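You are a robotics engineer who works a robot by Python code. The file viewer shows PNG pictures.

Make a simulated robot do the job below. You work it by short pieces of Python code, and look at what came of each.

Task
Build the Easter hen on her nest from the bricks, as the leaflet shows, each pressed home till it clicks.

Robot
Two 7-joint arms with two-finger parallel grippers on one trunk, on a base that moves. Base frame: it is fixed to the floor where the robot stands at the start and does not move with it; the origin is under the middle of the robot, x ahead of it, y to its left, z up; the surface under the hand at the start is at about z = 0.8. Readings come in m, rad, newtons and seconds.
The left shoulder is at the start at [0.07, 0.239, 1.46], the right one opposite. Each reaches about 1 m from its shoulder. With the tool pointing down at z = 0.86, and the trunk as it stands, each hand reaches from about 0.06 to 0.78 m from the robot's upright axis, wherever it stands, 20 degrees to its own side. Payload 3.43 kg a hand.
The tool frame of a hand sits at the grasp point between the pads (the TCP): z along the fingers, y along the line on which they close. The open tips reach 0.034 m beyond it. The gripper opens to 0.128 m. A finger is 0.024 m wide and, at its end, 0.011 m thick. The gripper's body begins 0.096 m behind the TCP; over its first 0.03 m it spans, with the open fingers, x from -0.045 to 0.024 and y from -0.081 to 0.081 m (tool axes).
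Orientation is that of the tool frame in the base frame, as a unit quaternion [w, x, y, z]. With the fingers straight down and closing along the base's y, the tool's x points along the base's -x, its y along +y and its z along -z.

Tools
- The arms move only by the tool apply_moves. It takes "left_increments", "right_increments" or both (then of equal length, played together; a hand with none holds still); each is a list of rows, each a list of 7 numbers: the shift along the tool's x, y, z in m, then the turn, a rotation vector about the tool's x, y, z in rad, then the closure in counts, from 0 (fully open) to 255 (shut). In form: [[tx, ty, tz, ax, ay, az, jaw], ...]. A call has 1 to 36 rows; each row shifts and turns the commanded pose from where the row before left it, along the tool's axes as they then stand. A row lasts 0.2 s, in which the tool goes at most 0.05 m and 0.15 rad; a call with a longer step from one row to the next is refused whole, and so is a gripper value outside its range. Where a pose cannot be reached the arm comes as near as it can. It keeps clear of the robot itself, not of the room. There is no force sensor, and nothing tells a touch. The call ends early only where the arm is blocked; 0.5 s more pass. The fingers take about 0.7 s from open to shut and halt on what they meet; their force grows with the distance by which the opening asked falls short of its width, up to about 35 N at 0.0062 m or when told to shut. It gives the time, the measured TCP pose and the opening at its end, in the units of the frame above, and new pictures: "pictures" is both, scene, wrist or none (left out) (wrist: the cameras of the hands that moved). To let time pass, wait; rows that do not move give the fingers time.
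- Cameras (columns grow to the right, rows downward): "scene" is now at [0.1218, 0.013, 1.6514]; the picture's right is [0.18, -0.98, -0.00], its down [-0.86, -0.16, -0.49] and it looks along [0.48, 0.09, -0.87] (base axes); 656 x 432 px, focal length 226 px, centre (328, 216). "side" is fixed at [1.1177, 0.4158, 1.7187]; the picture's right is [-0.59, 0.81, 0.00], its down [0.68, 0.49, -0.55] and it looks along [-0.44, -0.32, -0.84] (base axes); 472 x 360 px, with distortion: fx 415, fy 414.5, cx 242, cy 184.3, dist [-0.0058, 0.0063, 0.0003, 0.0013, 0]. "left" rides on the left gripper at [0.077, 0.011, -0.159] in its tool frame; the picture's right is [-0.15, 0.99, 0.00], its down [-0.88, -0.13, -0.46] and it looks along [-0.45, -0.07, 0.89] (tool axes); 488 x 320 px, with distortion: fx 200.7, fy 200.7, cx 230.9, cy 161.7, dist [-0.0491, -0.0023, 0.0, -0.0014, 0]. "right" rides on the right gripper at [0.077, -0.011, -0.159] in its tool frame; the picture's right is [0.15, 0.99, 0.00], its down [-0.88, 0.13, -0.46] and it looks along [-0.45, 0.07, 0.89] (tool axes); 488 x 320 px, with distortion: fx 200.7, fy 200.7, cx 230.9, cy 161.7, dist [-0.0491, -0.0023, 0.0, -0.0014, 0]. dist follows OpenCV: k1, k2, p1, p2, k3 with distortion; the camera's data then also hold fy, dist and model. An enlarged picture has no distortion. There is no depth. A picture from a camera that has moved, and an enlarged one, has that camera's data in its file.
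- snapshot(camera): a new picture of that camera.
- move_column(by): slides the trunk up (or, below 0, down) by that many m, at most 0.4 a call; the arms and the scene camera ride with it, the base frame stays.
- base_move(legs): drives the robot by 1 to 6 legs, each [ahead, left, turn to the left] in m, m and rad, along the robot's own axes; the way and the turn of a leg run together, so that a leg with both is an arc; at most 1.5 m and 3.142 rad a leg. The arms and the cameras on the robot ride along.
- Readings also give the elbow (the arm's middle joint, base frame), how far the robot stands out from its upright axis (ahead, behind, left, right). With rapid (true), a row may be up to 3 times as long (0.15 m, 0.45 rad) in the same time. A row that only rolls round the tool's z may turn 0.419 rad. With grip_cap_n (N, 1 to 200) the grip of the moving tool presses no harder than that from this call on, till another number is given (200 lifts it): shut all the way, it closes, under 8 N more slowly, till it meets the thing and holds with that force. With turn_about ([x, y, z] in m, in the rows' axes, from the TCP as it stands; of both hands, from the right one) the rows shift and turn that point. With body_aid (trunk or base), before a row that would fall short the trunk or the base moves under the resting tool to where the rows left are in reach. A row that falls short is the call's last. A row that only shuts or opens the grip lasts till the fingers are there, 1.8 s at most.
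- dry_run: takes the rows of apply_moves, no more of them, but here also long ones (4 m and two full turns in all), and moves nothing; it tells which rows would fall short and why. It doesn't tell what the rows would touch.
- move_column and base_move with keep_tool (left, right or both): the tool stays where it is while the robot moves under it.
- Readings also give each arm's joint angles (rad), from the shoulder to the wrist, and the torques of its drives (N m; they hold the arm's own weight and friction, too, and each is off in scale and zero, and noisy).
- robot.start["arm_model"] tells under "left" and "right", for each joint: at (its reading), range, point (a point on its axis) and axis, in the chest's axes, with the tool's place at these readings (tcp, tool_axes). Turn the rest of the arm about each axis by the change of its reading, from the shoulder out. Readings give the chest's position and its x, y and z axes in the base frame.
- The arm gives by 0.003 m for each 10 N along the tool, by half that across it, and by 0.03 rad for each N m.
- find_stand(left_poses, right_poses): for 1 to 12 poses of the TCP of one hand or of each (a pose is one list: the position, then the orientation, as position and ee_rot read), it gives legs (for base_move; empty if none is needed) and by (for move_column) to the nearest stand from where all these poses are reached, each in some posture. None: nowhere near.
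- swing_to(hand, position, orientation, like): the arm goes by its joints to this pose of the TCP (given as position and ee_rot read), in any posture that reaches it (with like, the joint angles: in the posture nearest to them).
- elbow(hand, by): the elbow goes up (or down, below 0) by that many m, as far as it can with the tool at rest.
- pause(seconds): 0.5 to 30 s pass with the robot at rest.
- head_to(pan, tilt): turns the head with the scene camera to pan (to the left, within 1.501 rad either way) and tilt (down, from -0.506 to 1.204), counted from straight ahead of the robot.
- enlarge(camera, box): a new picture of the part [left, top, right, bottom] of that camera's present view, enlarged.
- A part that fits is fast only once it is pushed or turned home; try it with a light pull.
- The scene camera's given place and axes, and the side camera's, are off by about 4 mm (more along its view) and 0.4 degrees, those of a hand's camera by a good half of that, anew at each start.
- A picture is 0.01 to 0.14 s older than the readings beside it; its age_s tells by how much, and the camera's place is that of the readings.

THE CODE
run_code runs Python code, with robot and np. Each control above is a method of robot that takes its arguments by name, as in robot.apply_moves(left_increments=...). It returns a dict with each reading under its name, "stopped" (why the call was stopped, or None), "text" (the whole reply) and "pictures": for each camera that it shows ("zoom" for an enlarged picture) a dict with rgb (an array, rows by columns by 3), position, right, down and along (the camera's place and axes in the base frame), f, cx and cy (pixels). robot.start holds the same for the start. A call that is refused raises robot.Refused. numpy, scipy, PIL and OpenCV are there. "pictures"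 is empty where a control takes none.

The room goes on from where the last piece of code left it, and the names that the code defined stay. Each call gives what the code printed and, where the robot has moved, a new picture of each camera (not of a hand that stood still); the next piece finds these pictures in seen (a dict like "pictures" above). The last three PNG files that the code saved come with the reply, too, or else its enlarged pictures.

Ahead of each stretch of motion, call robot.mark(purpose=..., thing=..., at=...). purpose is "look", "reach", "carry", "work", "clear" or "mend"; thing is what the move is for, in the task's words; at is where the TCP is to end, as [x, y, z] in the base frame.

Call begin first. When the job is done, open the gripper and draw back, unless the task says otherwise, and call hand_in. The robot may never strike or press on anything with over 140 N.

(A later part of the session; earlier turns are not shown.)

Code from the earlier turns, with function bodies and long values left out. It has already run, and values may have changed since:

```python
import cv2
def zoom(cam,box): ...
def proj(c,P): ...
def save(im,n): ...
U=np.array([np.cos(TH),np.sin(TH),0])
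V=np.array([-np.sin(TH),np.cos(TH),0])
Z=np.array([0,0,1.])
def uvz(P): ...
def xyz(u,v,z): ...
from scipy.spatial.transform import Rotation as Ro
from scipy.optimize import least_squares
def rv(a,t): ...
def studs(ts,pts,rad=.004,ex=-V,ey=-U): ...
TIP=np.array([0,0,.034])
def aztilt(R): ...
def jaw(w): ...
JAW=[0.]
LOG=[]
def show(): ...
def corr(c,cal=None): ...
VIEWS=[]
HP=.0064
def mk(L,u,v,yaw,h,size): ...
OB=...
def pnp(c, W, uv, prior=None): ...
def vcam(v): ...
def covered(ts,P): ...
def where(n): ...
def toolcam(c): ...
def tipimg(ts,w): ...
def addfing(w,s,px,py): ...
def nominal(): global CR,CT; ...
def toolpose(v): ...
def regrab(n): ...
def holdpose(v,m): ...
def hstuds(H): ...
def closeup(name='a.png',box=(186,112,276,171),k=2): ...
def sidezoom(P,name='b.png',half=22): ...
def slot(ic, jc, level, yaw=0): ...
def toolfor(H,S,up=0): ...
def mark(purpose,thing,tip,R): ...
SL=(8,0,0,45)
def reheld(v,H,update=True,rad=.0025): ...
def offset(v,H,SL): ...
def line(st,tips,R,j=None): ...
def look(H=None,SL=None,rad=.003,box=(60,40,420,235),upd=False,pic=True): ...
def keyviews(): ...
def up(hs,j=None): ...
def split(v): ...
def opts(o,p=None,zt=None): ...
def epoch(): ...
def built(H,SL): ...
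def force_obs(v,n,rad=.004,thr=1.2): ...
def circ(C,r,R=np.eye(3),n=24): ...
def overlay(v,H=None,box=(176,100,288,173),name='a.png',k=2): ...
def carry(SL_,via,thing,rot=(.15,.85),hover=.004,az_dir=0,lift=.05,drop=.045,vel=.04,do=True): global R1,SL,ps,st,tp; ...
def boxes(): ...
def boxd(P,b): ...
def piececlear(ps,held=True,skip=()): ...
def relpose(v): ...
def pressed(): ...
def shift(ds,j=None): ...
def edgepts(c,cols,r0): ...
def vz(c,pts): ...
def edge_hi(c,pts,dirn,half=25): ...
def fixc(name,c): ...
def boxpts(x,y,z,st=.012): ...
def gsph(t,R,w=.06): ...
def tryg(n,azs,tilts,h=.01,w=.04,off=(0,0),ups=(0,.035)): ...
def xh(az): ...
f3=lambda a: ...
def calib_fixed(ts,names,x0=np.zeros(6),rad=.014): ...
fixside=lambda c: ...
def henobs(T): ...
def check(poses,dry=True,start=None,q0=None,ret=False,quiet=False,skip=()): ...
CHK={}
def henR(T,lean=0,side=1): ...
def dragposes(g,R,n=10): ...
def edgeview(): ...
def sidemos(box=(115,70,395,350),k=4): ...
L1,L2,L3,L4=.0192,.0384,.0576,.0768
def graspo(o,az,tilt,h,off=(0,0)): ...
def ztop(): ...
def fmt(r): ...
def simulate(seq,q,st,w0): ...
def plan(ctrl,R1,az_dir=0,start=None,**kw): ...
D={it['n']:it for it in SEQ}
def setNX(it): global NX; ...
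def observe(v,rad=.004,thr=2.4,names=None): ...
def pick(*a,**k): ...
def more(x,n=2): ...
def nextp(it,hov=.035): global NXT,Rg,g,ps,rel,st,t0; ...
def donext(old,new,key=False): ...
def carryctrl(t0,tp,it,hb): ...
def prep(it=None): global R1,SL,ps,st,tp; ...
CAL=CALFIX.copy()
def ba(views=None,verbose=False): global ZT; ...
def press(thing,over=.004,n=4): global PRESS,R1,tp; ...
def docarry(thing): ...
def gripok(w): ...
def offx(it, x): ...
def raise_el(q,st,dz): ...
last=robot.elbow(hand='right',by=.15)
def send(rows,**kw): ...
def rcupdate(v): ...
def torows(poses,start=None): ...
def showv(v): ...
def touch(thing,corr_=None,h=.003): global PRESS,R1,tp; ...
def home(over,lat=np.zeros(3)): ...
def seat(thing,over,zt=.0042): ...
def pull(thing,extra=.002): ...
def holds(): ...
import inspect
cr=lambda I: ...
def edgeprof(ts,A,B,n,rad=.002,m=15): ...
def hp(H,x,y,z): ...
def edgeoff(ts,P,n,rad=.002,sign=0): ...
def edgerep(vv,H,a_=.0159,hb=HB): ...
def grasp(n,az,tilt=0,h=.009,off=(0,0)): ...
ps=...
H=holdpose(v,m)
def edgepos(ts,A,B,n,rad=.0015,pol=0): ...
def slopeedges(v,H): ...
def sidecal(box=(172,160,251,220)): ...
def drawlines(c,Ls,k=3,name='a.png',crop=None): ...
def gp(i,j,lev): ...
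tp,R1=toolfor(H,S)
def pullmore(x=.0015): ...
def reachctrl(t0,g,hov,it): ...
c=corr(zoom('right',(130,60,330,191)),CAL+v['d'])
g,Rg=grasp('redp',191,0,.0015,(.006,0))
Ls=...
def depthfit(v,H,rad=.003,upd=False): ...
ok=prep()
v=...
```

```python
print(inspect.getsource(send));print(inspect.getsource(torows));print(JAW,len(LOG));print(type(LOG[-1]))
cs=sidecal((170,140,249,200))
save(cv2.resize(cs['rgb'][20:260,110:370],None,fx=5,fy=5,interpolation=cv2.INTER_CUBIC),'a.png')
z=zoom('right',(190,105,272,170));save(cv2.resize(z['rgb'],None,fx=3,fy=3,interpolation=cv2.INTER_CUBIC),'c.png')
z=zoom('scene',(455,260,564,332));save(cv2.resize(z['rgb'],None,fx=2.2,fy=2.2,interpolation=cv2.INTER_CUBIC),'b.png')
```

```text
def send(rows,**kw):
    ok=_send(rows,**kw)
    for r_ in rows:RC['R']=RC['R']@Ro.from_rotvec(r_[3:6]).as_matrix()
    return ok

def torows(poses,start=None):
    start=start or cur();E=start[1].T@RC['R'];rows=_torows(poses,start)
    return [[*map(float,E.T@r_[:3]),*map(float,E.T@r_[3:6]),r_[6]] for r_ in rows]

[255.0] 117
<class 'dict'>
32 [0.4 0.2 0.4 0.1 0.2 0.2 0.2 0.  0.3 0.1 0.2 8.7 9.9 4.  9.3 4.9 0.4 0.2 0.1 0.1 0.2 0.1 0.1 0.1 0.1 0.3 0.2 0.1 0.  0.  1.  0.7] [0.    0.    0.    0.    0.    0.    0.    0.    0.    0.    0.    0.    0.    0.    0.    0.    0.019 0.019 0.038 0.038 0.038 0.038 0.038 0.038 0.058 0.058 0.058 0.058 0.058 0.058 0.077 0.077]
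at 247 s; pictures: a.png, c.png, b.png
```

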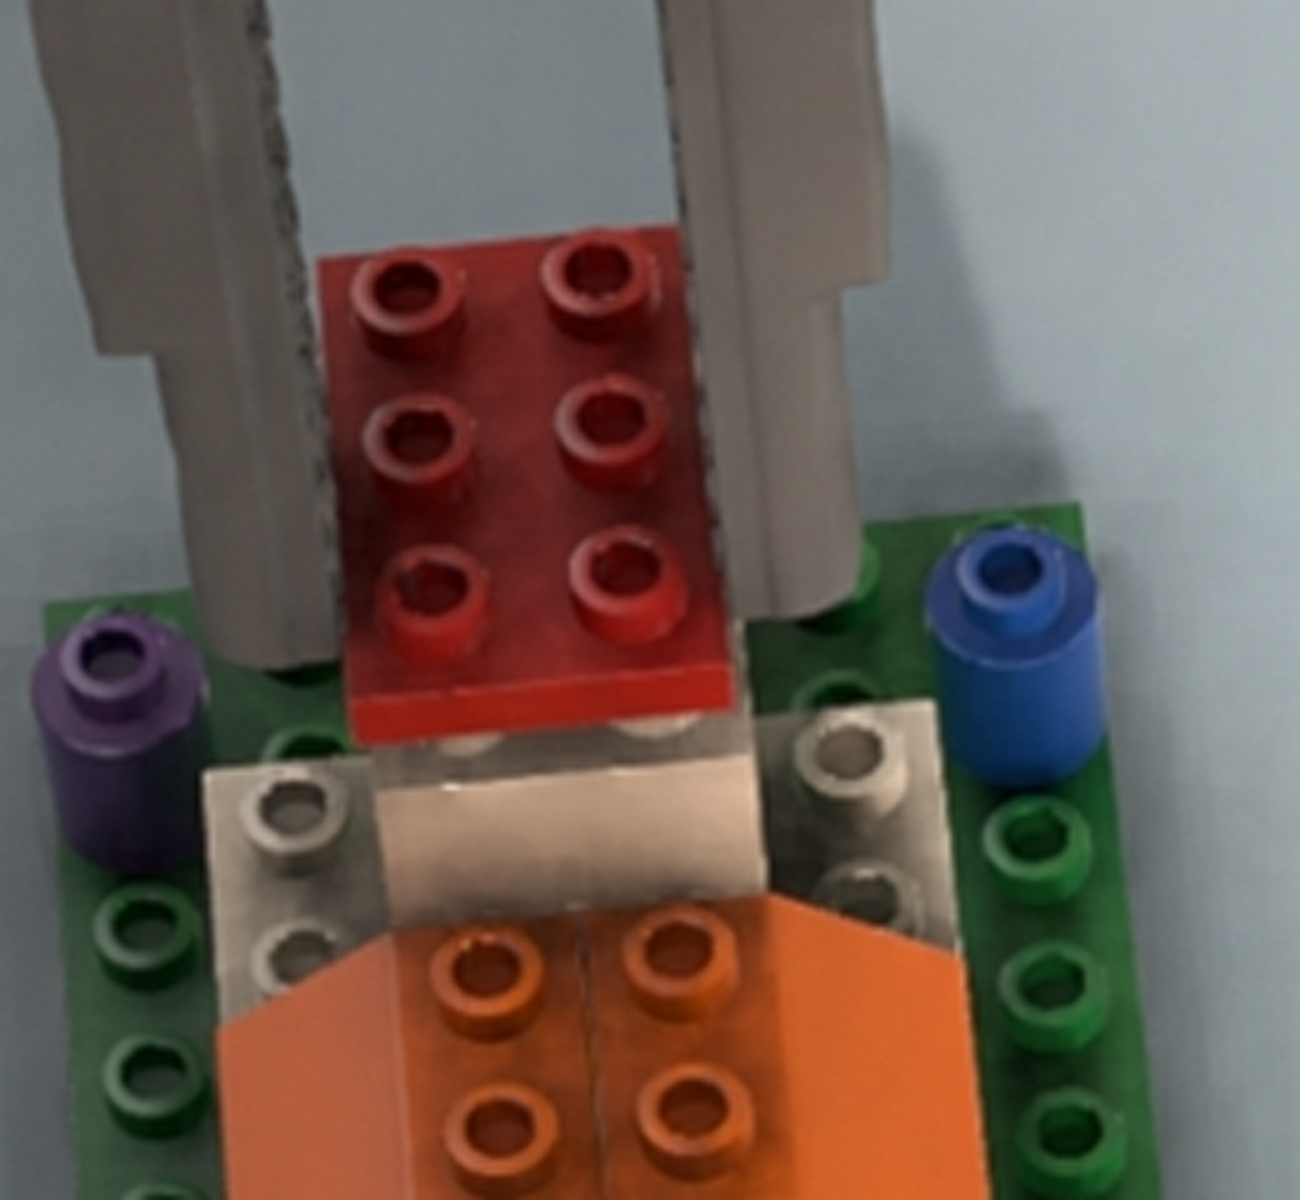

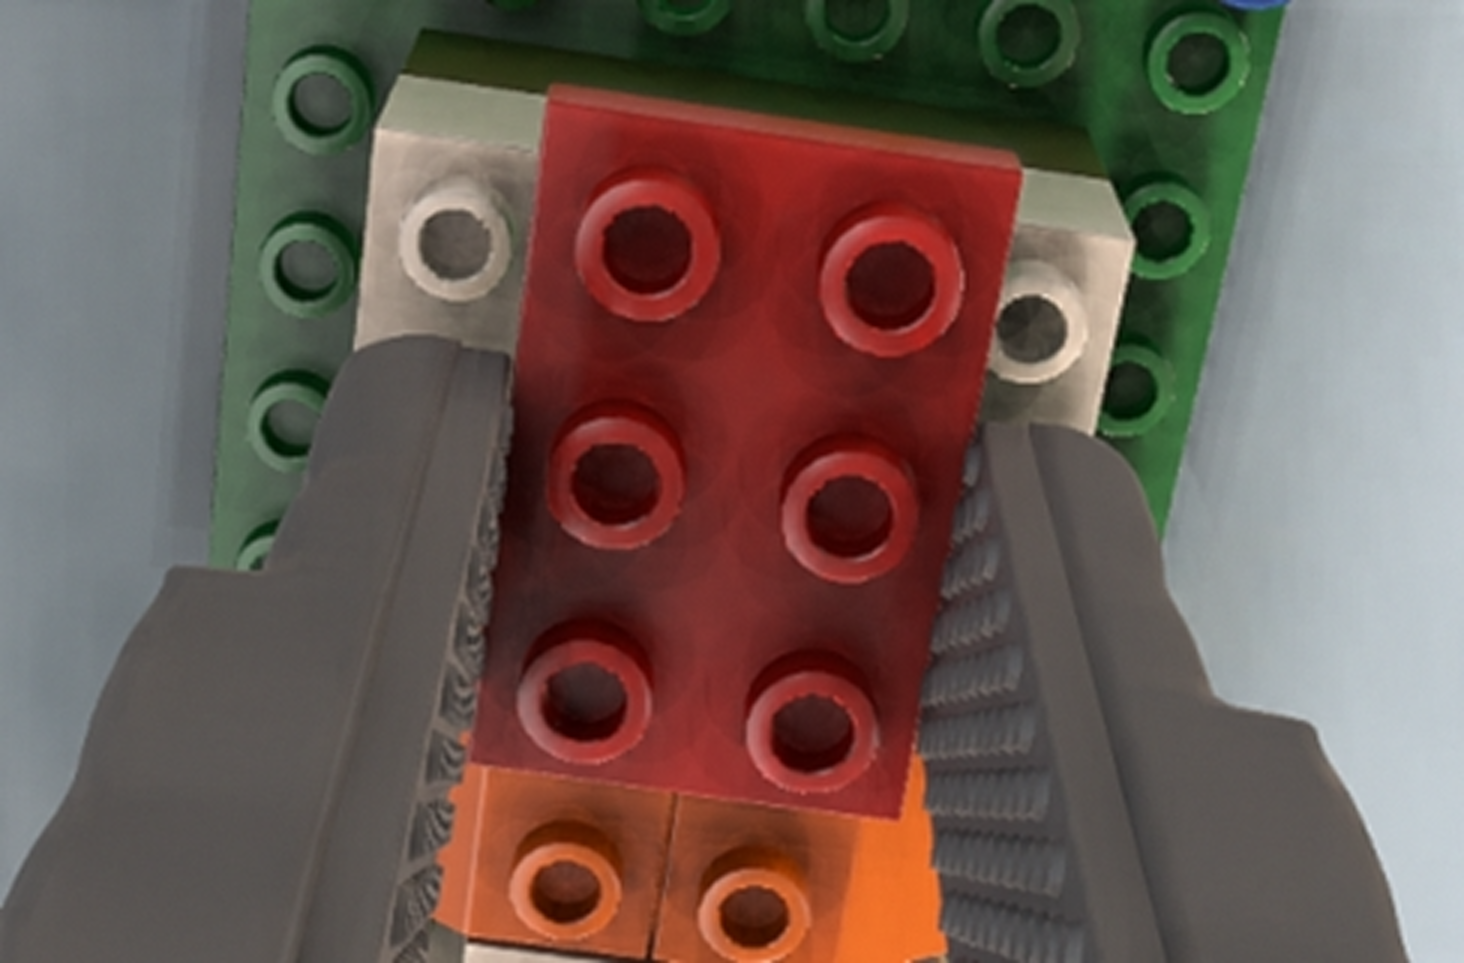

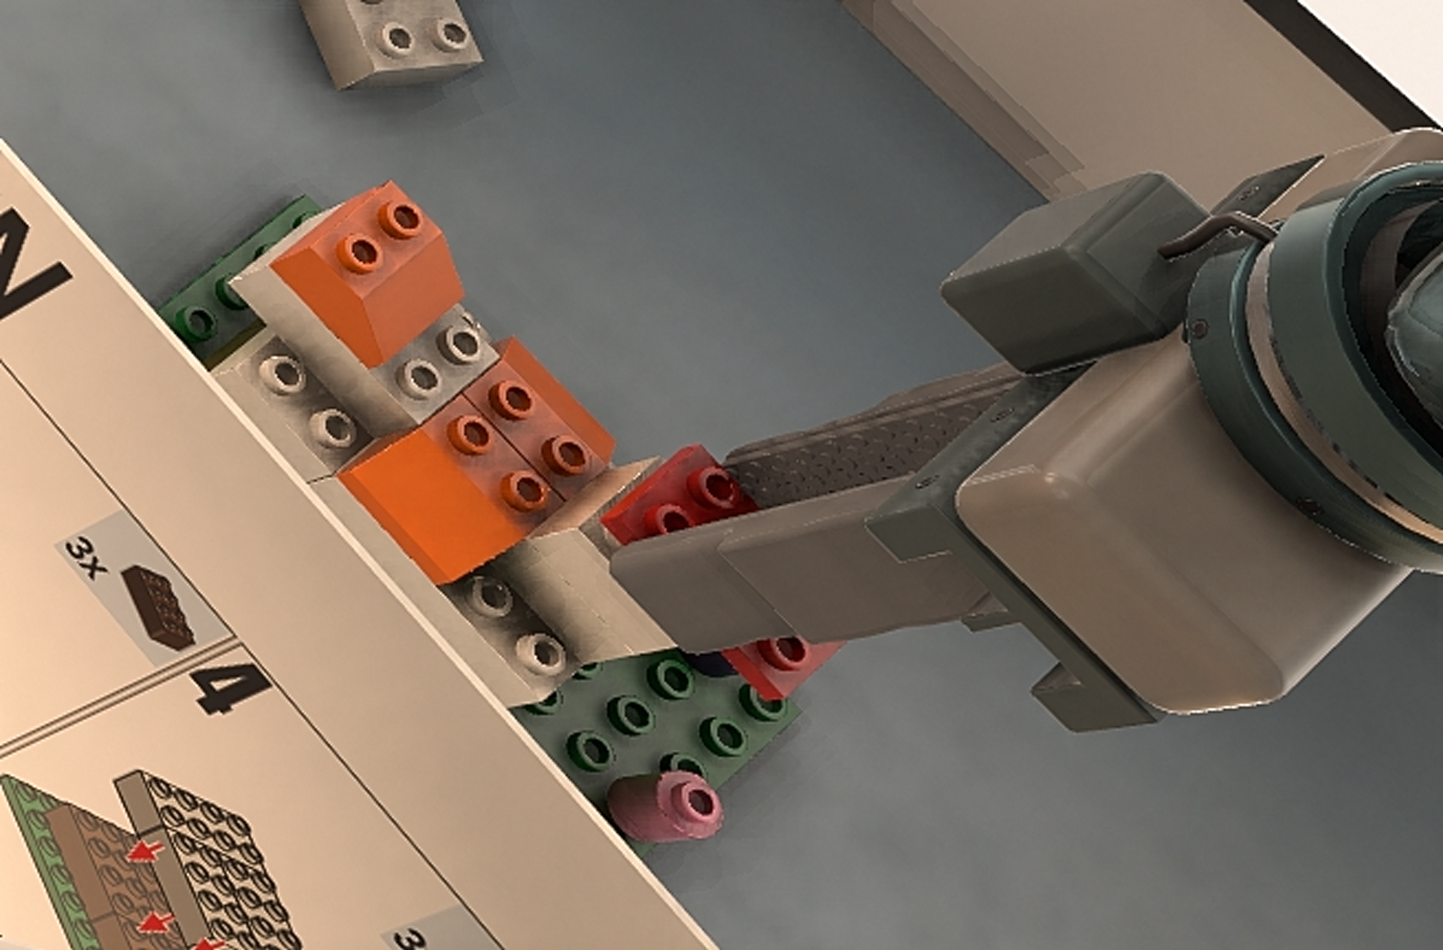

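```python
def sidecal(box=(170,140,249,200),cam='side',quiet=False):
    z=zoom(cam,box);z=fixside(z) if cam=='side' else z;o=OB['plate'];P=opts(o)[o['vis']]
    q=proj(z,P);h,w=z['rgb'].shape[:2];P=P[(q[:,0]>25)&(q[:,1]>25)&(q[:,0]<w-25)&(q[:,1]<h-25)]
    Q,s=studs([z],P,.005);ok=s>2.2;W=P[ok];uv=proj(z,Q[ok])
    x=pnp(z,W,uv)
    for th in(2,1,.6):
        e=np.linalg.norm(proj(corr(z,x),W)-uv,axis=1);k=e<th;x=pnp(z,W[k],uv[k])
    c=corr(z,x)
    if not quiet:print('side cal',k.sum(),'of',len(W),'med',np.median(e[k]).round(2))
    return c
def stereo(v,H,cs,pose=None,rad=.003,free=(0,1,2,3,4,5)):
    p,R=pose or toolpose(v);ts=[toolcam(c) for c in v['raw']];P=hstuds(H);Q,s=studs(ts,P,rad,ex=H['R'][:,0],ey=-H['R'][:,1]);cam=ts[0]['position']
    Qs,ss=studs([cs],p+Q@R.T,.0045);uv=proj(cs,Qs);free=list(free)
    def full(y): x=np.zeros(6);x[free]=y;return x
    def mod(x): return H['t']+x[:3]+(P-H['t'])@Ro.from_rotvec(x[3:]).as_matrix().T
    def f(y):
        x=full(y);M=mod(x);M1=cam+(M-cam)*((Q[:,2]-cam[2])/(M[:,2]-cam[2]))[:,None]
        return np.r_[((M1-Q)[s>2,:2]).ravel()/.00005,((proj(cs,p+M@R.T)-uv)[ss>2.2]).ravel()/.25,x[3:]/.05]
    r=least_squares(f,np.zeros(len(free)),x_scale=1e-3,loss='soft_l1');x=full(r.x);H2=dict(H,t=H['t']+x[:3],R=Ro.from_rotvec(x[3:]).as_matrix()@H['R'])
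    print('stereo: shift',(x[:3]*1000).round(2),'turn',np.degrees(x[3:]).round(2),'scores',s.round(1),ss.round(1),'res',np.abs(r.fun).round(1))
    return H2
v=VIEWS[-1];o=split(v);cs=sidecal();H2=stereo(v,H,cs,o['plate']);print(H2['t']*1000)
p_,R_=o['plate'];S=slot(*SL);print((uvz(p_+R_@H2['t']-S[0])*1000).round(2),uvz(np.degrees(Ro.from_matrix(R_@H2['R']@S[1].T).as_rotvec())).round(2))
print(LOG[-1].keys())
```

```text
loose 4 tip [ 490.61 -479.76  893.26] [179.83  -0.33  -0.19] med px 0.06
plate 29 tip [ 491.2  -480.09  891.92] [179.8   -0.12  -0.02] med px 0.28
side cal 24 of 29 med 0.19
stereo: shift [ 0.16 -0.05  2.45] turn [ 0.17 -2.22 -0.22] scores [4.2 3.9 3.7 3.8 3.4 3.9] [3.4 3.1 3.1 3.1 2.4 2.9] res [0.4 0.9 1.1 0.6 0.5 2.2 0.  0.7 0.2 1.1 0.1 1.  0.3 0.  0.6 0.2 0.4 0.5 0.  0.2 1.2 0.4 0.4 0.3 0.1 0.8 0.1]
[ 5.69196696 -0.0345654  37.9324089 ]
[ 0.15 -0.97  5.88] [ 0.08 -1.96  0.16]
dict_keys(['stopped', 'text', 't', 'left_position', 'left_ee_rot', 'left_width', 'left_joint angles', 'left_joint torques', 'left_elbow', 'right_position', 'right_ee_rot', 'right_width', 'right_joint angles', 'right_joint torques', 'right_elbow', "right joints allow a turn about the tool's z of", 'trunk travel left (down, up)', 'robot x, y, heading', 'stands out', 'chest position', 'chest axes', 'head pan, tilt', 'pictures'])
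at 247 s; pictures: 3056_zoom.png
```

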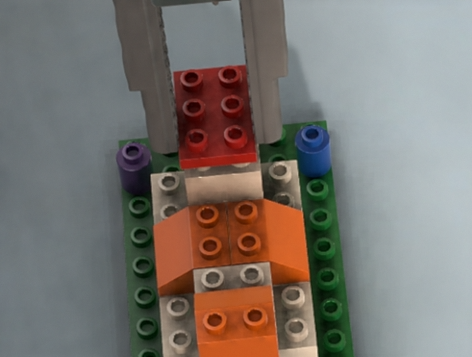

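```python
H=H2;offset(v,H,SL)
def gpm(i,j,lev): return slot(i,j,lev)[0]
e=.00625 # 0.1 mm play in stud units
for nm,A,B,n in [('neck left',gpm(4.5+e,3.5-e,L3+.004),gpm(4.5+e,3.5-e,L4-.004),V),('neck right',gpm(4.5+e,1.5+e,L3+.004),gpm(4.5+e,1.5+e,L4-.004),V),('neck top rear',gpm(4.5+e,1.8,L4),gpm(4.5+e,3.2,L4),U),('neck top right',gpm(4.6,1.5+e,L4),gpm(4.9,1.5+e,L4),V)]:
    print(nm,edgepos([cs],A,B,n))
W=lambda x,y,z:p_+R_@hp(H,x,y,z)
for nm,A,B,n in [('red +y',W(-.02,.0159,HP),W(-.005,.0159,HP),V),('red -y',W(-.02,-.0159,HP),W(-.005,-.0159,HP),V),('red rear top',W(.0239,-.012,HP),W(.0239,.012,HP),U),('red rear bottom',W(.0239,-.012,0),W(.0239,.012,0),U),('red front top',W(-.0239,-.003,HP),W(-.0239,.003,HP),U)]:
    print(nm,edgepos([cs],A,B,n))
Ls=[(gpm(4.5,1.5,L4),gpm(4.5,3.5,L4),(0,0,255)),(gpm(4.5,1.5,L4),gpm(4.5,1.5,L3),(0,0,255)),(gpm(4.5,3.5,L4),gpm(4.5,3.5,L3),(0,0,255))]+[(W(a*.024,b*.016,z),W(c*.024,d*.016,z),(0,255,0)) for a,b,c,d,z in((1,1,1,-1,0),(1,1,1,-1,HP),(-1,1,-1,-1,HP),(1,1,-1,1,HP),(1,-1,-1,-1,HP))]
drawlines(cs,Ls,k=8,crop=(1200,450,2400,1750))
```

```text
piece - seat (u,v,z mm) [ 0.13 -0.85  5.97] turn about u,v,z [-0.04 -1.96  0.11]
neck left (0.24, 2.5)
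neck right (0.12, -6.8)
neck top rear (-0.64, 3.7)
neck top right (0.27, -3.9)
red +y (-0.71, 1.6)
red -y (0.51, -1.9)
red rear top (-0.95, 1.3)
red rear bottom (-0.99, 1.5)
red front top (-0.01, -2.5)
at 247 s; pictures: a.png
```

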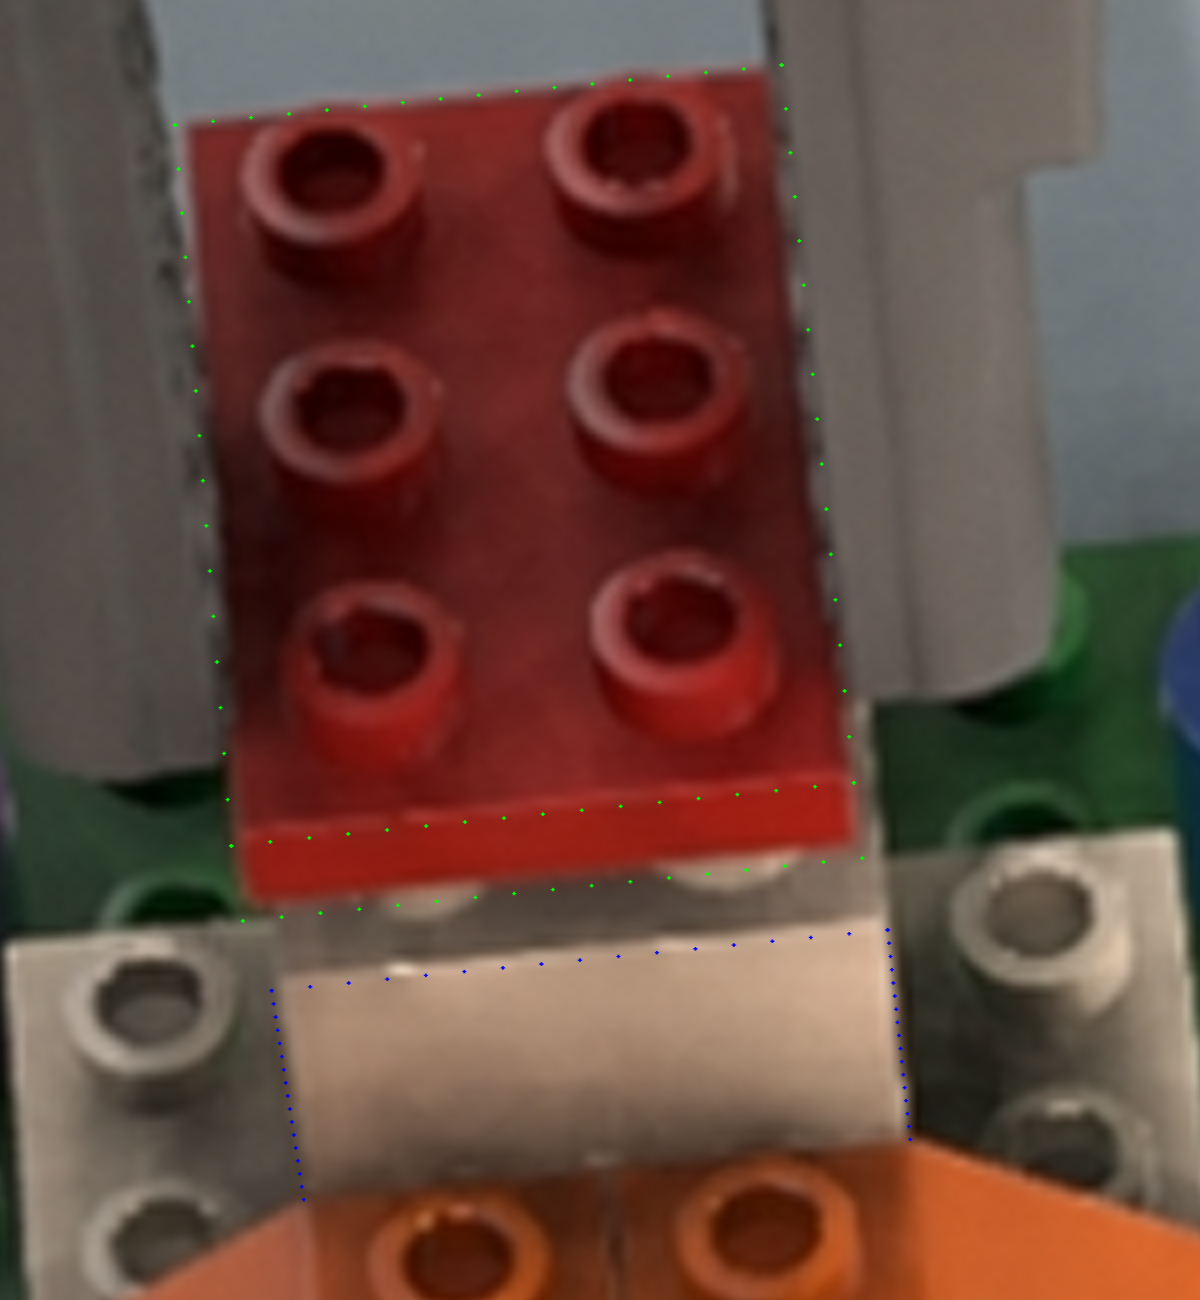

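```python
def touch2(thing,lat=np.zeros(3),hs=(.006,.0049,.0041)):
    global tp,R1,PRESS
    v=VIEWS[-1];tp,R1=toolfor(H,slot(*SL));st=toolpose(v)
    z=R1[:,2];C=.5*np.eye(3)+.5*np.outer(z,z);d=C@Z;d/=d[2]
    mark('work',thing,tp,R1);send(torows([(tp+lat+Z*a-R1@TIP,R1,JAW[0]) for a in hs],st));show();PRESS=dict(over=-hs[-1],d=d)
    return pressed()
d=touch2('red 2x3 plate',.0002*V)
```

```text
t 247.5 tip [ 489.65 -479.05  891.02] az,tilt,roll [179.82  -1.89  -0.12] w 0.0308 elbow [ 0.27 -0.44  1.41] q [1.108, 1.428, -1.995, 1.955, 1.065, -0.841, 0.003] tq [6.85, 8.67, 6.4, 1.55, -0.03, -0.13, -0.06]
loose 4 tip [ 489.87 -478.88  891.23] [179.74  -1.86  -0.05] med px 0.04
plate 23 tip [ 490.39 -479.14  890.5 ] [179.8   -1.85   0.01] med px 0.32
held studs shift [[0.03, 0.01], [0.06, -0.05], [-0.01, 0.11], [0.03, -0.07], [0.04, 0.06], [-0.0, -0.08]] [4.1 4.  3.5 3.7 3.3 3.7]
PRESSED piece - seat [-0.77 -0.03  4.64] turn [ 0.11 -0.23  0.16]
at 248 s; pictures: scene, side, a.png
```

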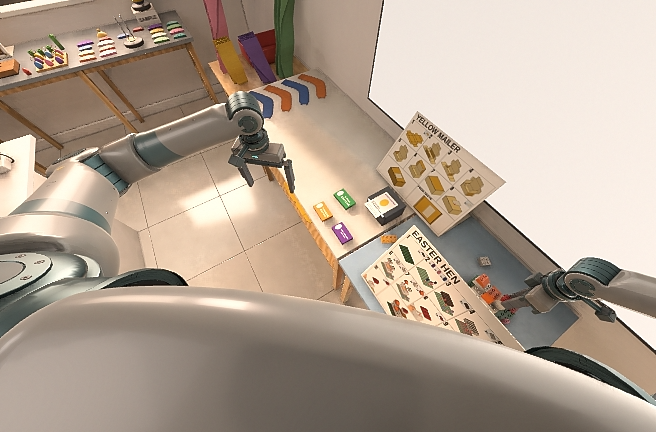

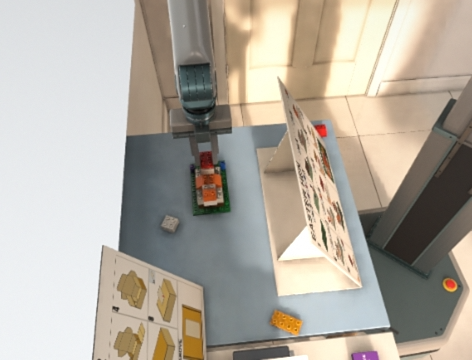

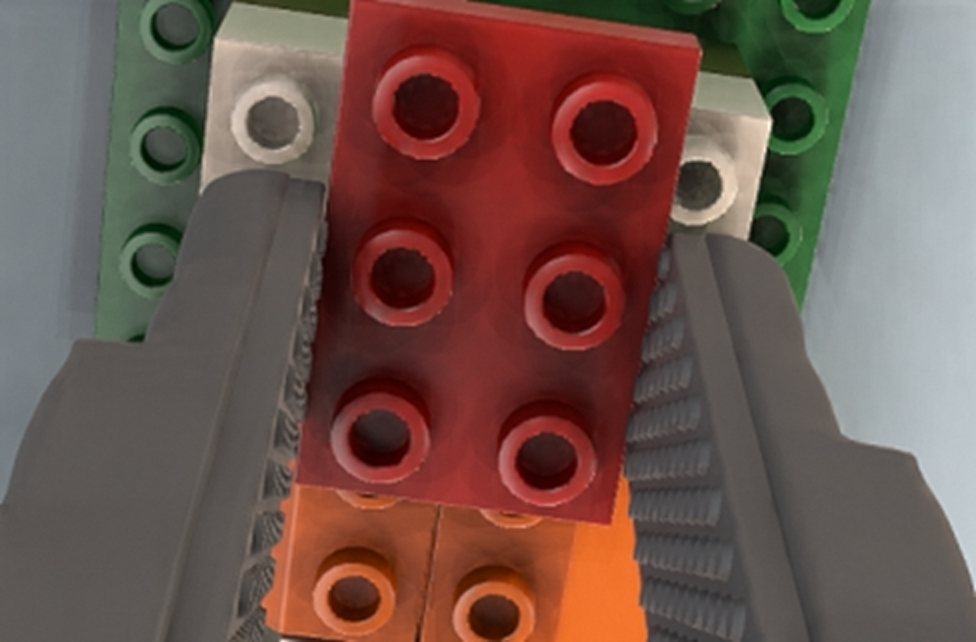

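```python
def nudge(d,aim=(0,0),dz=.0007,k=.85):
    lat=-((d[0]-aim[0])*U+(d[1]-aim[1])*V)/1000*k
    send(shift([lat,-Z*dz]));PRESS['over']+=dz;show();return pressed()
def finish(thing,d,over,aim=(0,0),tol=.5):
    if np.hypot(d[0]-aim[0],d[1]-aim[1])>tol: print('NOT ALIGNED');return d
    d=home(over,-((d[0]-aim[0])*U+(d[1]-aim[1])*V)/1000*.5)
    if d[2]<.6: pull(thing,.0025);print('holds',holds())
    else: print('NOT SEATED')
    return d
def sideshot(name='b.png',box=(170,135,249,195)):
    z=zoom('side',box);save(cv2.resize(z['rgb'][20:300,110:370],None,fx=4,fy=4,interpolation=cv2.INTER_CUBIC),name)
d=nudge(d,(0,.15));d=finish('red 2x3 plate',d,.0075,(0,.15));sideshot()
```

```text
t 248.6 tip [ 490.02 -477.48  890.42] az,tilt,roll [179.82  -1.89  -0.12] w 0.0308 elbow [ 0.27 -0.44  1.41] q [1.108, 1.426, -1.993, 1.957, 1.061, -0.845, 0.007] tq [7.12, 8.88, 6.0, 2.11, 0.03, -0.08, -0.06]
loose 4 tip [ 490.47 -477.91  891.42] [179.74  -2.05  -0.09] med px 0.07
plate 23 tip [ 491.47 -478.48  889.98] [179.84  -1.84  -0.1 ] med px 0.33
held studs shift [[0.03, 0.01], [0.07, -0.05], [-0.01, 0.11], [0.02, -0.09], [0.04, 0.06], [-0.0, -0.08]] [4.1 4.  3.5 3.8 3.3 3.7]
PRESSED piece - seat [0.31 0.62 4.12] turn [ 0.01 -0.24  0.21]
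NOT ALIGNED
at 249 s; pictures: scene, side, a.png, b.png
```

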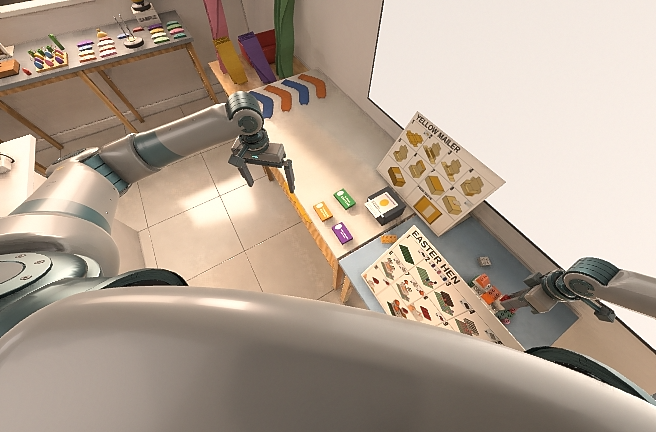

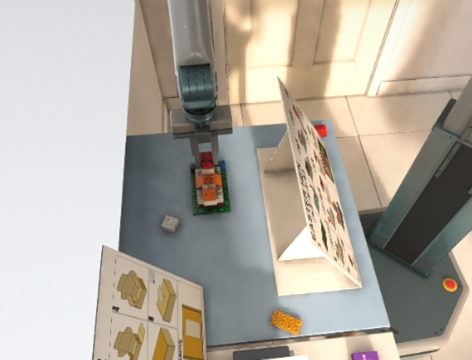

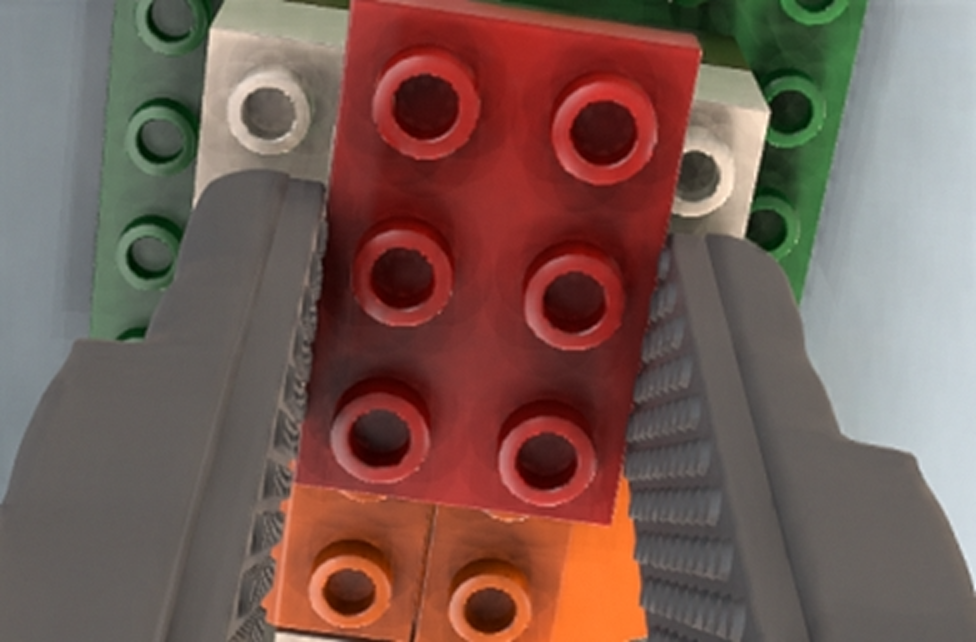

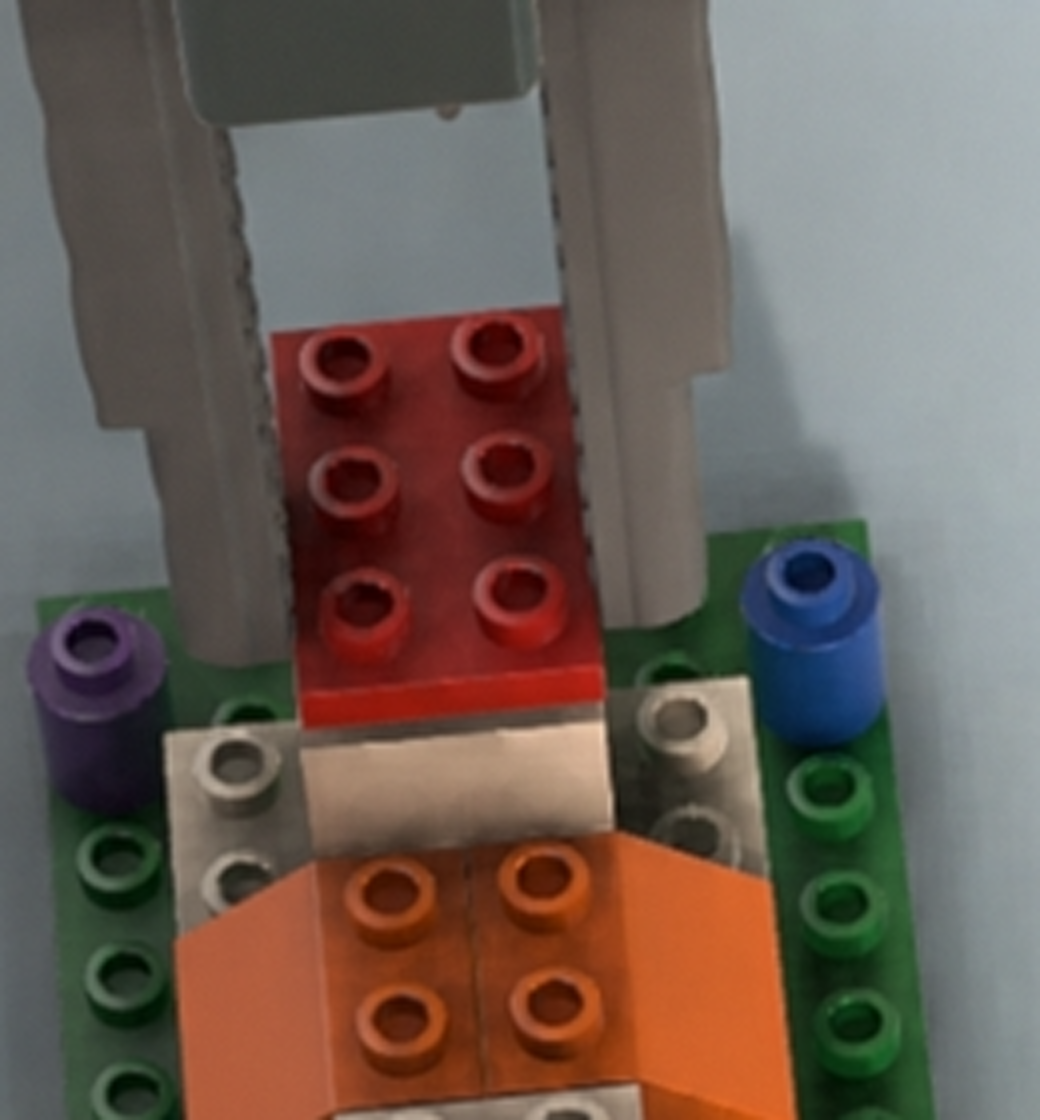

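```python
d=finish('red 2x3 plate',d,.0075,(0,.25),tol=.6);sideshot()
```

```text
t 249.8 tip [ 491.57 -478.45  887.02] az,tilt,roll [179.71  -2.08  -0.29] w 0.0308 elbow [ 0.27 -0.45  1.4 ] q [1.098, 1.415, -1.993, 1.943, 1.058, -0.834, 0.01] tq [2.89, 5.05, 2.86, 1.24, 0.32, 0.59, -0.08]
loose 4 tip [ 491.05 -478.08  886.2 ] [179.64  -1.98  -0.3 ] med px 0.06
plate 24 tip [ 491.1  -478.99  885.94] [179.82  -1.88  -0.24] med px 0.32
held studs shift [[0.04, 0.02], [0.08, -0.05], [-0.02, 0.11], [0.03, -0.07], [0.04, 0.05], [0.01, -0.08]] [4.1 4.  3.5 3.8 3.3 3.7]
PRESSED piece - seat [-0.06  0.11  0.07] turn [-0.13 -0.2   0.19]
t 251.0 tip [ 491.04 -477.68  889.12] az,tilt,roll [179.71  -2.11  -0.04] w 0.0308 elbow [ 0.27 -0.45  1.41] q [1.098, 1.422, -1.988, 1.953, 1.059, -0.841, 0.01] tq [7.64, 10.09, 6.69, 2.21, -0.05, -0.18, -0.09]
loose 4 tip [ 491.   -477.4   888.48] [179.72  -2.05  -0.06] med px 0.03
plate 22 tip [ 491.11 -479.06  885.93] [179.83  -1.87  -0.13] med px 0.29
held studs shift [[0.05, 0.01], [0.07, -0.05], [-0.02, 0.11], [0.04, -0.07], [0.02, 0.05], [0.01, -0.07]] [4.  4.  3.5 3.7 3.3 3.7]
PULL: hand rose (mm) against {'loose': 2.28, 'plate': -0.01, 'read': 2.3}
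holds True
at 251 s; pictures: scene, side, a.png, b.png
```

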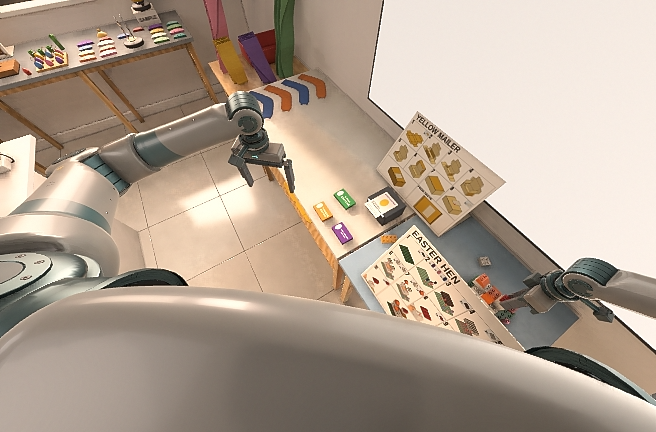

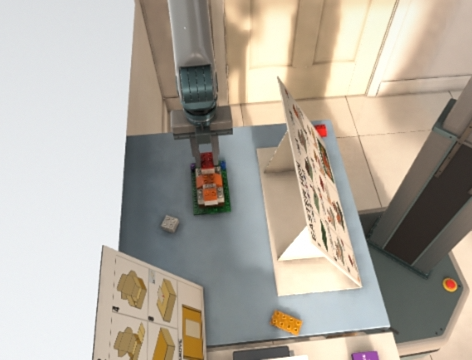

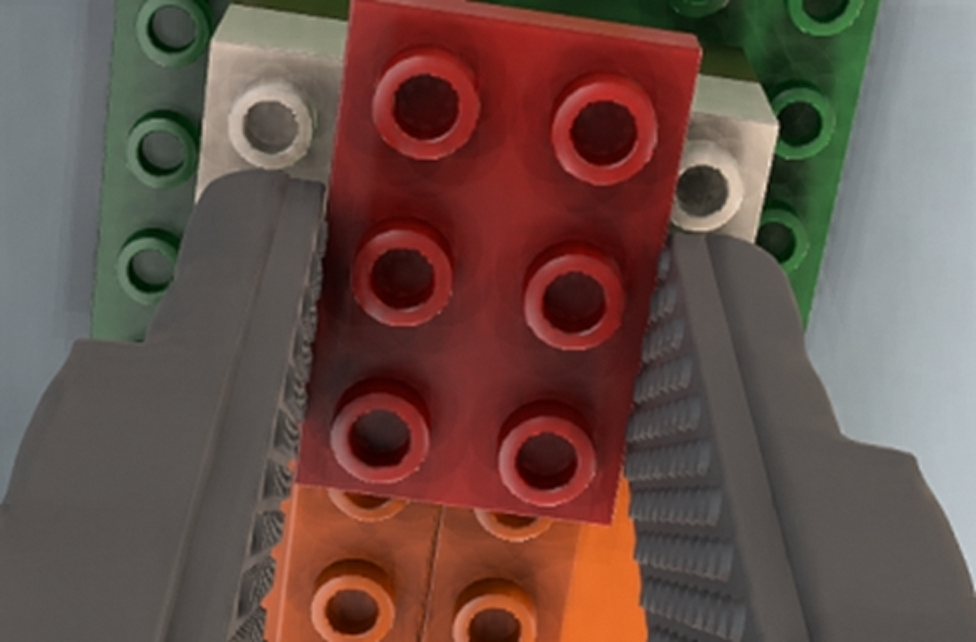

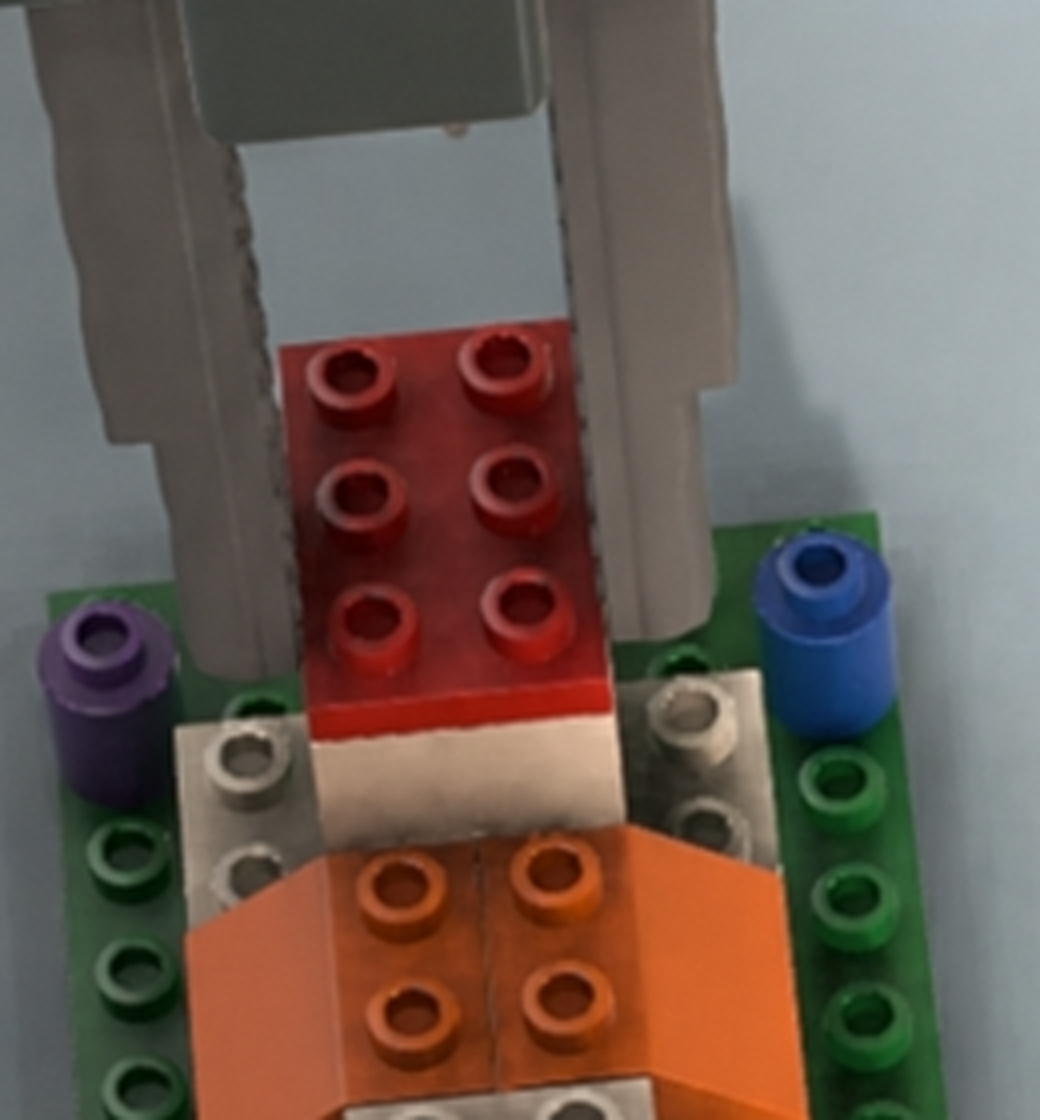

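```python
import re
for m in [k for k in OB if re.search(r'_g\d+$',k)]:
    i=int(m.split('_g')[1])
    try:
        print(m,'w',VIEWS[i]['w'],VIEWS[i+1]['w'],end=' ');Hh=holdpose(VIEWS[i],m);reheld(VIEWS[i+1],Hh,False)
    except Exception as e: print('err',e)
print(LOG[-6]['text'])
```

```text
blue_g3 w 0.0145 0.0145 in hand: bottom centre [-0.22 -0.08 42.79] yaw rel 179.74
held studs shift [[-0.24, -0.02]] [3.8]
purple_g8 w 0.0142 0.0142 in hand: bottom centre [-0.36 -0.   42.73] yaw rel 90.05
held studs shift [[0.08, -0.16]] [2.2]
pink_g13 w 0.0143 0.0142 in hand: bottom centre [ 8.87  0.03 40.54] yaw rel 111.56
held studs shift [[0.01, 0.11]] [4.2]
brC_g19 w 0.0622 0.0622 in hand: bottom centre [-0.29  0.05 41.54] yaw rel 89.84
held studs shift [[0.07, 0.06], [0.12, 0.07], [-0.02, 0.11], [0.12, 0.03], [0.0, 0.16], [0.12, -0.01], [-0.1, -0.03], [-0.15, 0.01]] [2.9 2.6 3.  2.6 3.1 2.6 3.1 2.7]
brA_g25 w 0.0622 0.0622 in hand: bottom centre [ 0.73  0.   42.63] yaw rel 90.07
held studs shift [[0.08, -0.21], [0.18, -0.04], [-0.0, -0.04], [0.14, 0.04], [0.03, -0.02], [0.19, -0.19], [0.0, -0.31], [-0.05, -0.08]] [3.  2.7 3.  3.  3.  2.8 3.  2.7]
brB_g30 w 0.0622 0.0622 in hand: bottom centre [ 0.3  -0.01 42.79] yaw rel 90.01
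held studs shift [[0.06, 0.01], [0.1, 0.05], [0.05, 0.05], [0.06, 0.04], [0.04, 0.0], [0.04, 0.01], [-0.0, -0.1], [-0.01, -0.01]] [3.4 3.3 3.9 3.8 4.2 4.4 3.9 4.1]
wB_g35 w 0.0305 0.0305 in hand: bottom centre [ 1.75 -0.01 41.56] yaw rel -0.16
held studs shift [[0.0, -0.06], [0.03, -0.02], [-0.07, -0.03], [-0.07, -0.06], [-0.04, -0.01], [-0.03, -0.07], [0.04, 0.1], [0.02, 0.08]] [4.9 4.6 4.8 4.2 4.4 4.  4.7 4.6]
wA_g40 w 0.0624 0.0624 in hand: bottom centre [ 5.66 -0.11 42.68] yaw rel 90.14
held studs shift [[0.08, 0.02], [0.07, 0.04], [0.07, 0.01], [0.01, 0.01], [0.08, -0.01], [0.03, -0.0], [0.03, -0.11], [-0.07, -0.07]] [4.5 4.1 4.7 4.4 4.7 4.3 4.4 4.2]
wC_g45 w 0.0623 0.0623 in hand: bottom centre [-0.63 -0.02 41.59] yaw rel 89.84
held studs shift [[0.05, 0.05], [0.09, 0.07], [0.05, 0.04], [0.05, 0.03], [0.07, 0.03], [0.05, 0.02], [-0.02, -0.09], [-0.01, -0.05]] [3.9 3.8 4.2 4.2 4.3 4.4 4.4 4.5]
oC_g51 w 0.0305 0.0305 in hand: bottom centre [-2.37 -0.01 43.12] yaw rel -179.97
held studs shift [[-0.12, 0.24], [-0.11, 0.03]] [2.7 3.1]
oB_g59 w 0.0306 0.0306 in hand: bottom centre [-0.42 -0.03 39.92] yaw rel 0.16
held studs shift [[0.02, 0.03], [0.04, -0.17]] [3.6 3.5]
w23_g65 w 0.0305 0.0305 in hand: bottom centre [-6.79 -0.05 41.27] yaw rel -179.76
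held studs shift [[-0.01, 0.04], [-0.1, -0.05], [-0.02, 0.14], [-0.06, 0.07], [0.01, 0.19], [-0.1, 0.18]] [3.8 3.9 3.6 3.7 4.3 4.3]
w22A_g71 w 0.0305 0.0305 in hand: bottom centre [-1.15  0.02 42.65] yaw rel -90.24
held studs shift [[0.02, -0.05], [-0.01, -0.02], [-0.09, -0.06], [-0.19, 0.03]] [4.  4.  3.7 3.7]
w22C_g77 w 0.0305 0.0305 in hand: bottom centre [-1.3  -0.04 41.56] yaw rel -89.53
held studs shift [[0.28, -1.0], [0.24, -1.12], [-0.05, -0.87], [-0.04, -0.99]] [3.4 3.6 3.6 3.6]
oA_g86 w 0.0311 0.0311 in hand: bottom centre [ 4.55  0.16 39.89] yaw rel -178.94
held studs shift [[0.01, 0.02], [0.01, 0.09]] [3.2 3.6]
redp_g98 w 0.0308 0.0308 in hand: bottom centre [ 5.53  0.02 35.49] yaw rel -179.88
held studs shift [[-1.44, -0.16], [-1.44, -0.41], [-1.49, 0.06], [-1.54, -0.3], [-1.39, 0.07], [-1.48, -0.19]] [4.2 3.9 3.7 3.8 3.4 3.9]
t: 243.7
left_position: [0.8699, 0.7856, 1.0894]
left_ee_rot: [-0.001, 0.0, 1.0, 0.0]
left_width: 0.1278
left_joint angles: [0.904, 0.859, -1.056, 2.04, 1.185, -1.735, 1.038]
left_joint torques: [22.6, 8.29, 6.8, 2.38, -0.17, -0.01, -0.06]
left_elbow: [0.6707, 1.0559, 1.2837]
right_position: [0.7453, 0.1632, 0.8354]
right_ee_rot: [0.002, -0.459, 0.888, -0.001]
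right_width: 0.0308
right_joint angles: [1.0, 0.972, -2.002, 1.871, 0.833, -0.883, 0.297]
right_joint torques: [13.44, 8.3, 5.83, 3.29, -0.02, -0.04, -0.1]
right_elbow: [0.6394, -0.0659, 1.3005]
right joints allow a turn about the tool's z of: [2.967, -3.665]
trunk travel left (down, up): [-0.939, 0.001]
robot x, y, heading: [0.3533, 0.5157, -0.0]
stands out: [0.57, 0.299, 0.627, 0.66]
chest position: [0.3573, 0.5139, 1.4571]
chest axes: [[1.0, -0.0004, -0.0034], [0.0004, 1.0, 0.0002], [0.0034, -0.0002, 1.0]]
head pan, tilt: [0.185, 1.054]
at 251 s; pictures: none, as the robot has not moved
```

```python
print(where('yel'))
def c_yel(t0,g,hov): return [t0+Z*.018,t0+Z*.035,xyz(.62,-.47,.935),xyz(.78,-.445,.915),xyz(.855,-.41,.885),np.r_[(g+xyz(-.004,-.012,0))[:2],.86],g+Z*hov]
for tilt,off in((0,.004),(4,.004),(6,.004),(6,.008),(8,.006)):
    it=dict(D['yel'],tilt=tilt,off=(off,0),h=.0008+.009*np.sin(np.radians(tilt)),w=.046,ctrl1=c_yel,rot1=(.1,.7))
    print('tilt',tilt,off);nextp(it);print(CHK['clear']);q=CHK['q'];r=check([(g-Rg@TIP+Z*a,Rg,jaw(.044)) for a in(.02,0)],q0=q,quiet=True);print('  final',r['clear'],fmt(r))
```

```text
([879.42, -341.56], 59.69)
tilt 0 0.004
rows 18 BAD mg 0.5 q6 0.84 step 0.09 {'hen': (8, 144), 'box': (3, 564), 'boxS': (1, 564)} elb [ 0.62 -0.46  1.29] q [ 1.1  0.5 -1.9  1.6  1.1 -1.  -0.5]
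near (mm,row): {('fing', 'built w22C_g77'): (2.9, 0.0), ('fing', 'built redp_g98'): (2.9, 0.0), ('fing', 'yel'): (7.0, 19.0)}
every row is in reach
{'hen': (0.008, 15, 144), 'box': (0.003, 16, 564), 'boxS': (0.001, 17, 564)}
  final {'hen': (0.015, 0, 144), 'box': (0.006, 0, 563), 'boxS': (0.002, 0, 563)} BAD mg 0.62 q6 1.00 step 0.05 {'hen': (15, 144), 'box': (6, 563), 'boxS': (2, 563)} elb [ 0.63 -0.45  1.27] q [ 1.1  0.5 -1.9  1.5  1.1 -1.  -0.5]
tilt 4 0.004
rows 18 BAD mg 0.5 q6 0.84 step 0.10 {'hen': (9, 108), 'box': (5, 564), 'boxS': (3, 564)} elb [ 0.61 -0.46  1.29] q [ 1.1  0.5 -1.9  1.6  1.2 -1.  -0.6]
near (mm,row): {('fing', 'built w22C_g77'): (2.9, 0.0), ('fing', 'built redp_g98'): (2.9, 0.0), ('fing', 'yel'): (7.0, 19.0)}
every row is in reach
{'hen': (0.009, 16, 108), 'box': (0.005, 16, 564), 'boxS': (0.003, 17, 564)}
  final {'hen': (0.015, 1, 22), 'box': (0.006, 0, 563), 'boxS': (0.004, 1, 564)} BAD mg 0.63 q6 0.93 step 0.05 {'hen': (15, 22), 'box': (6, 563), 'boxS': (4, 564)} elb [ 0.62 -0.45  1.27] q [ 1.1  0.5 -1.9  1.5  1.2 -0.9 -0.6]
tilt 6 0.004
rows 18 BAD mg 0.5 q6 0.84 step 0.11 {'hen': (10, 108), 'box': (5, 564), 'boxS': (3, 564)} elb [ 0.6  -0.47  1.29] q [ 1.1  0.6 -1.9  1.6  1.2 -0.9 -0.6]
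near (mm,row): {('fing', 'built w22C_g77'): (2.9, 0.0), ('fing', 'built redp_g98'): (2.9, 0.0), ('fing', 'yel'): (7.0, 19.0)}
every row is in reach
{'hen': (0.01, 16, 108), 'box': (0.005, 17, 564), 'boxS': (0.003, 17, 564)}
  final {'hen': (0.017, 1, 22), 'box': (0.006, 0, 563), 'boxS': (0.004, 0, 564)} BAD mg 0.63 q6 0.90 step 0.05 {'hen': (17, 22), 'box': (6, 563), 'boxS': (4, 564)} elb [ 0.61 -0.46  1.27] q [ 1.1  0.5 -1.9  1.5  1.2 -0.9 -0.6]
tilt 6 0.008
rows 18 BAD mg 0.5 q6 0.84 step 0.11 {'hen': (9, 108), 'box': (4, 564), 'boxS': (1, 564)} elb [ 0.61 -0.47  1.29] q [ 1.1  0.6 -1.9  1.6  1.2 -0.9 -0.6]
near (mm,row): {('fing', 'built w22C_g77'): (2.9, 0.0), ('fing', 'built redp_g98'): (2.9, 0.0), ('fing', 'yel'): (7.0, 19.0)}
every row is in reach
{'hen': (0.009, 16, 108), 'box': (0.004, 17, 564), 'boxS': (0.001, 17, 564)}
  final {'hen': (0.016, 1, 22), 'box': (0.005, 0, 563), 'boxS': (0.002, 0, 564)} BAD mg 0.63 q6 0.90 step 0.05 {'hen': (16, 22), 'box': (5, 563), 'boxS': (2, 564)} elb [ 0.61 -0.45  1.27] q [ 1.1  0.5 -1.9  1.5  1.2 -0.9 -0.6]
tilt 8 0.006
rows 18 BAD mg 0.5 q6 0.84 step 0.11 {'hen': (13, 108), 'box': (4, 564), 'boxS': (3, 564)} elb [ 0.6  -0.47  1.29] q [ 1.1  0.6 -1.9  1.6  1.2 -0.9 -0.6]
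near (mm,row): {('fing', 'built w22C_g77'): (2.9, 0.0), ('fing', 'built redp_g98'): (2.9, 0.0), ('fing', 'yel'): (7.0, 19.0)}
every row is in reach
{'hen': (0.013, 16, 108), 'box': (0.004, 17, 564), 'boxS': (0.003, 17, 564)}
  final {'hen': (0.019, 1, 22), 'box': (0.006, 0, 563), 'boxS': (0.004, 1, 564)} BAD mg 0.64 q6 0.86 step 0.05 {'hen': (19, 22), 'box': (6, 563), 'boxS': (4, 564)} elb [ 0.61 -0.46  1.27] q [ 1.1  0.5 -1.9  1.5  1.2 -0.9 -0.7]
at 251 s; pictures: scene, side
```

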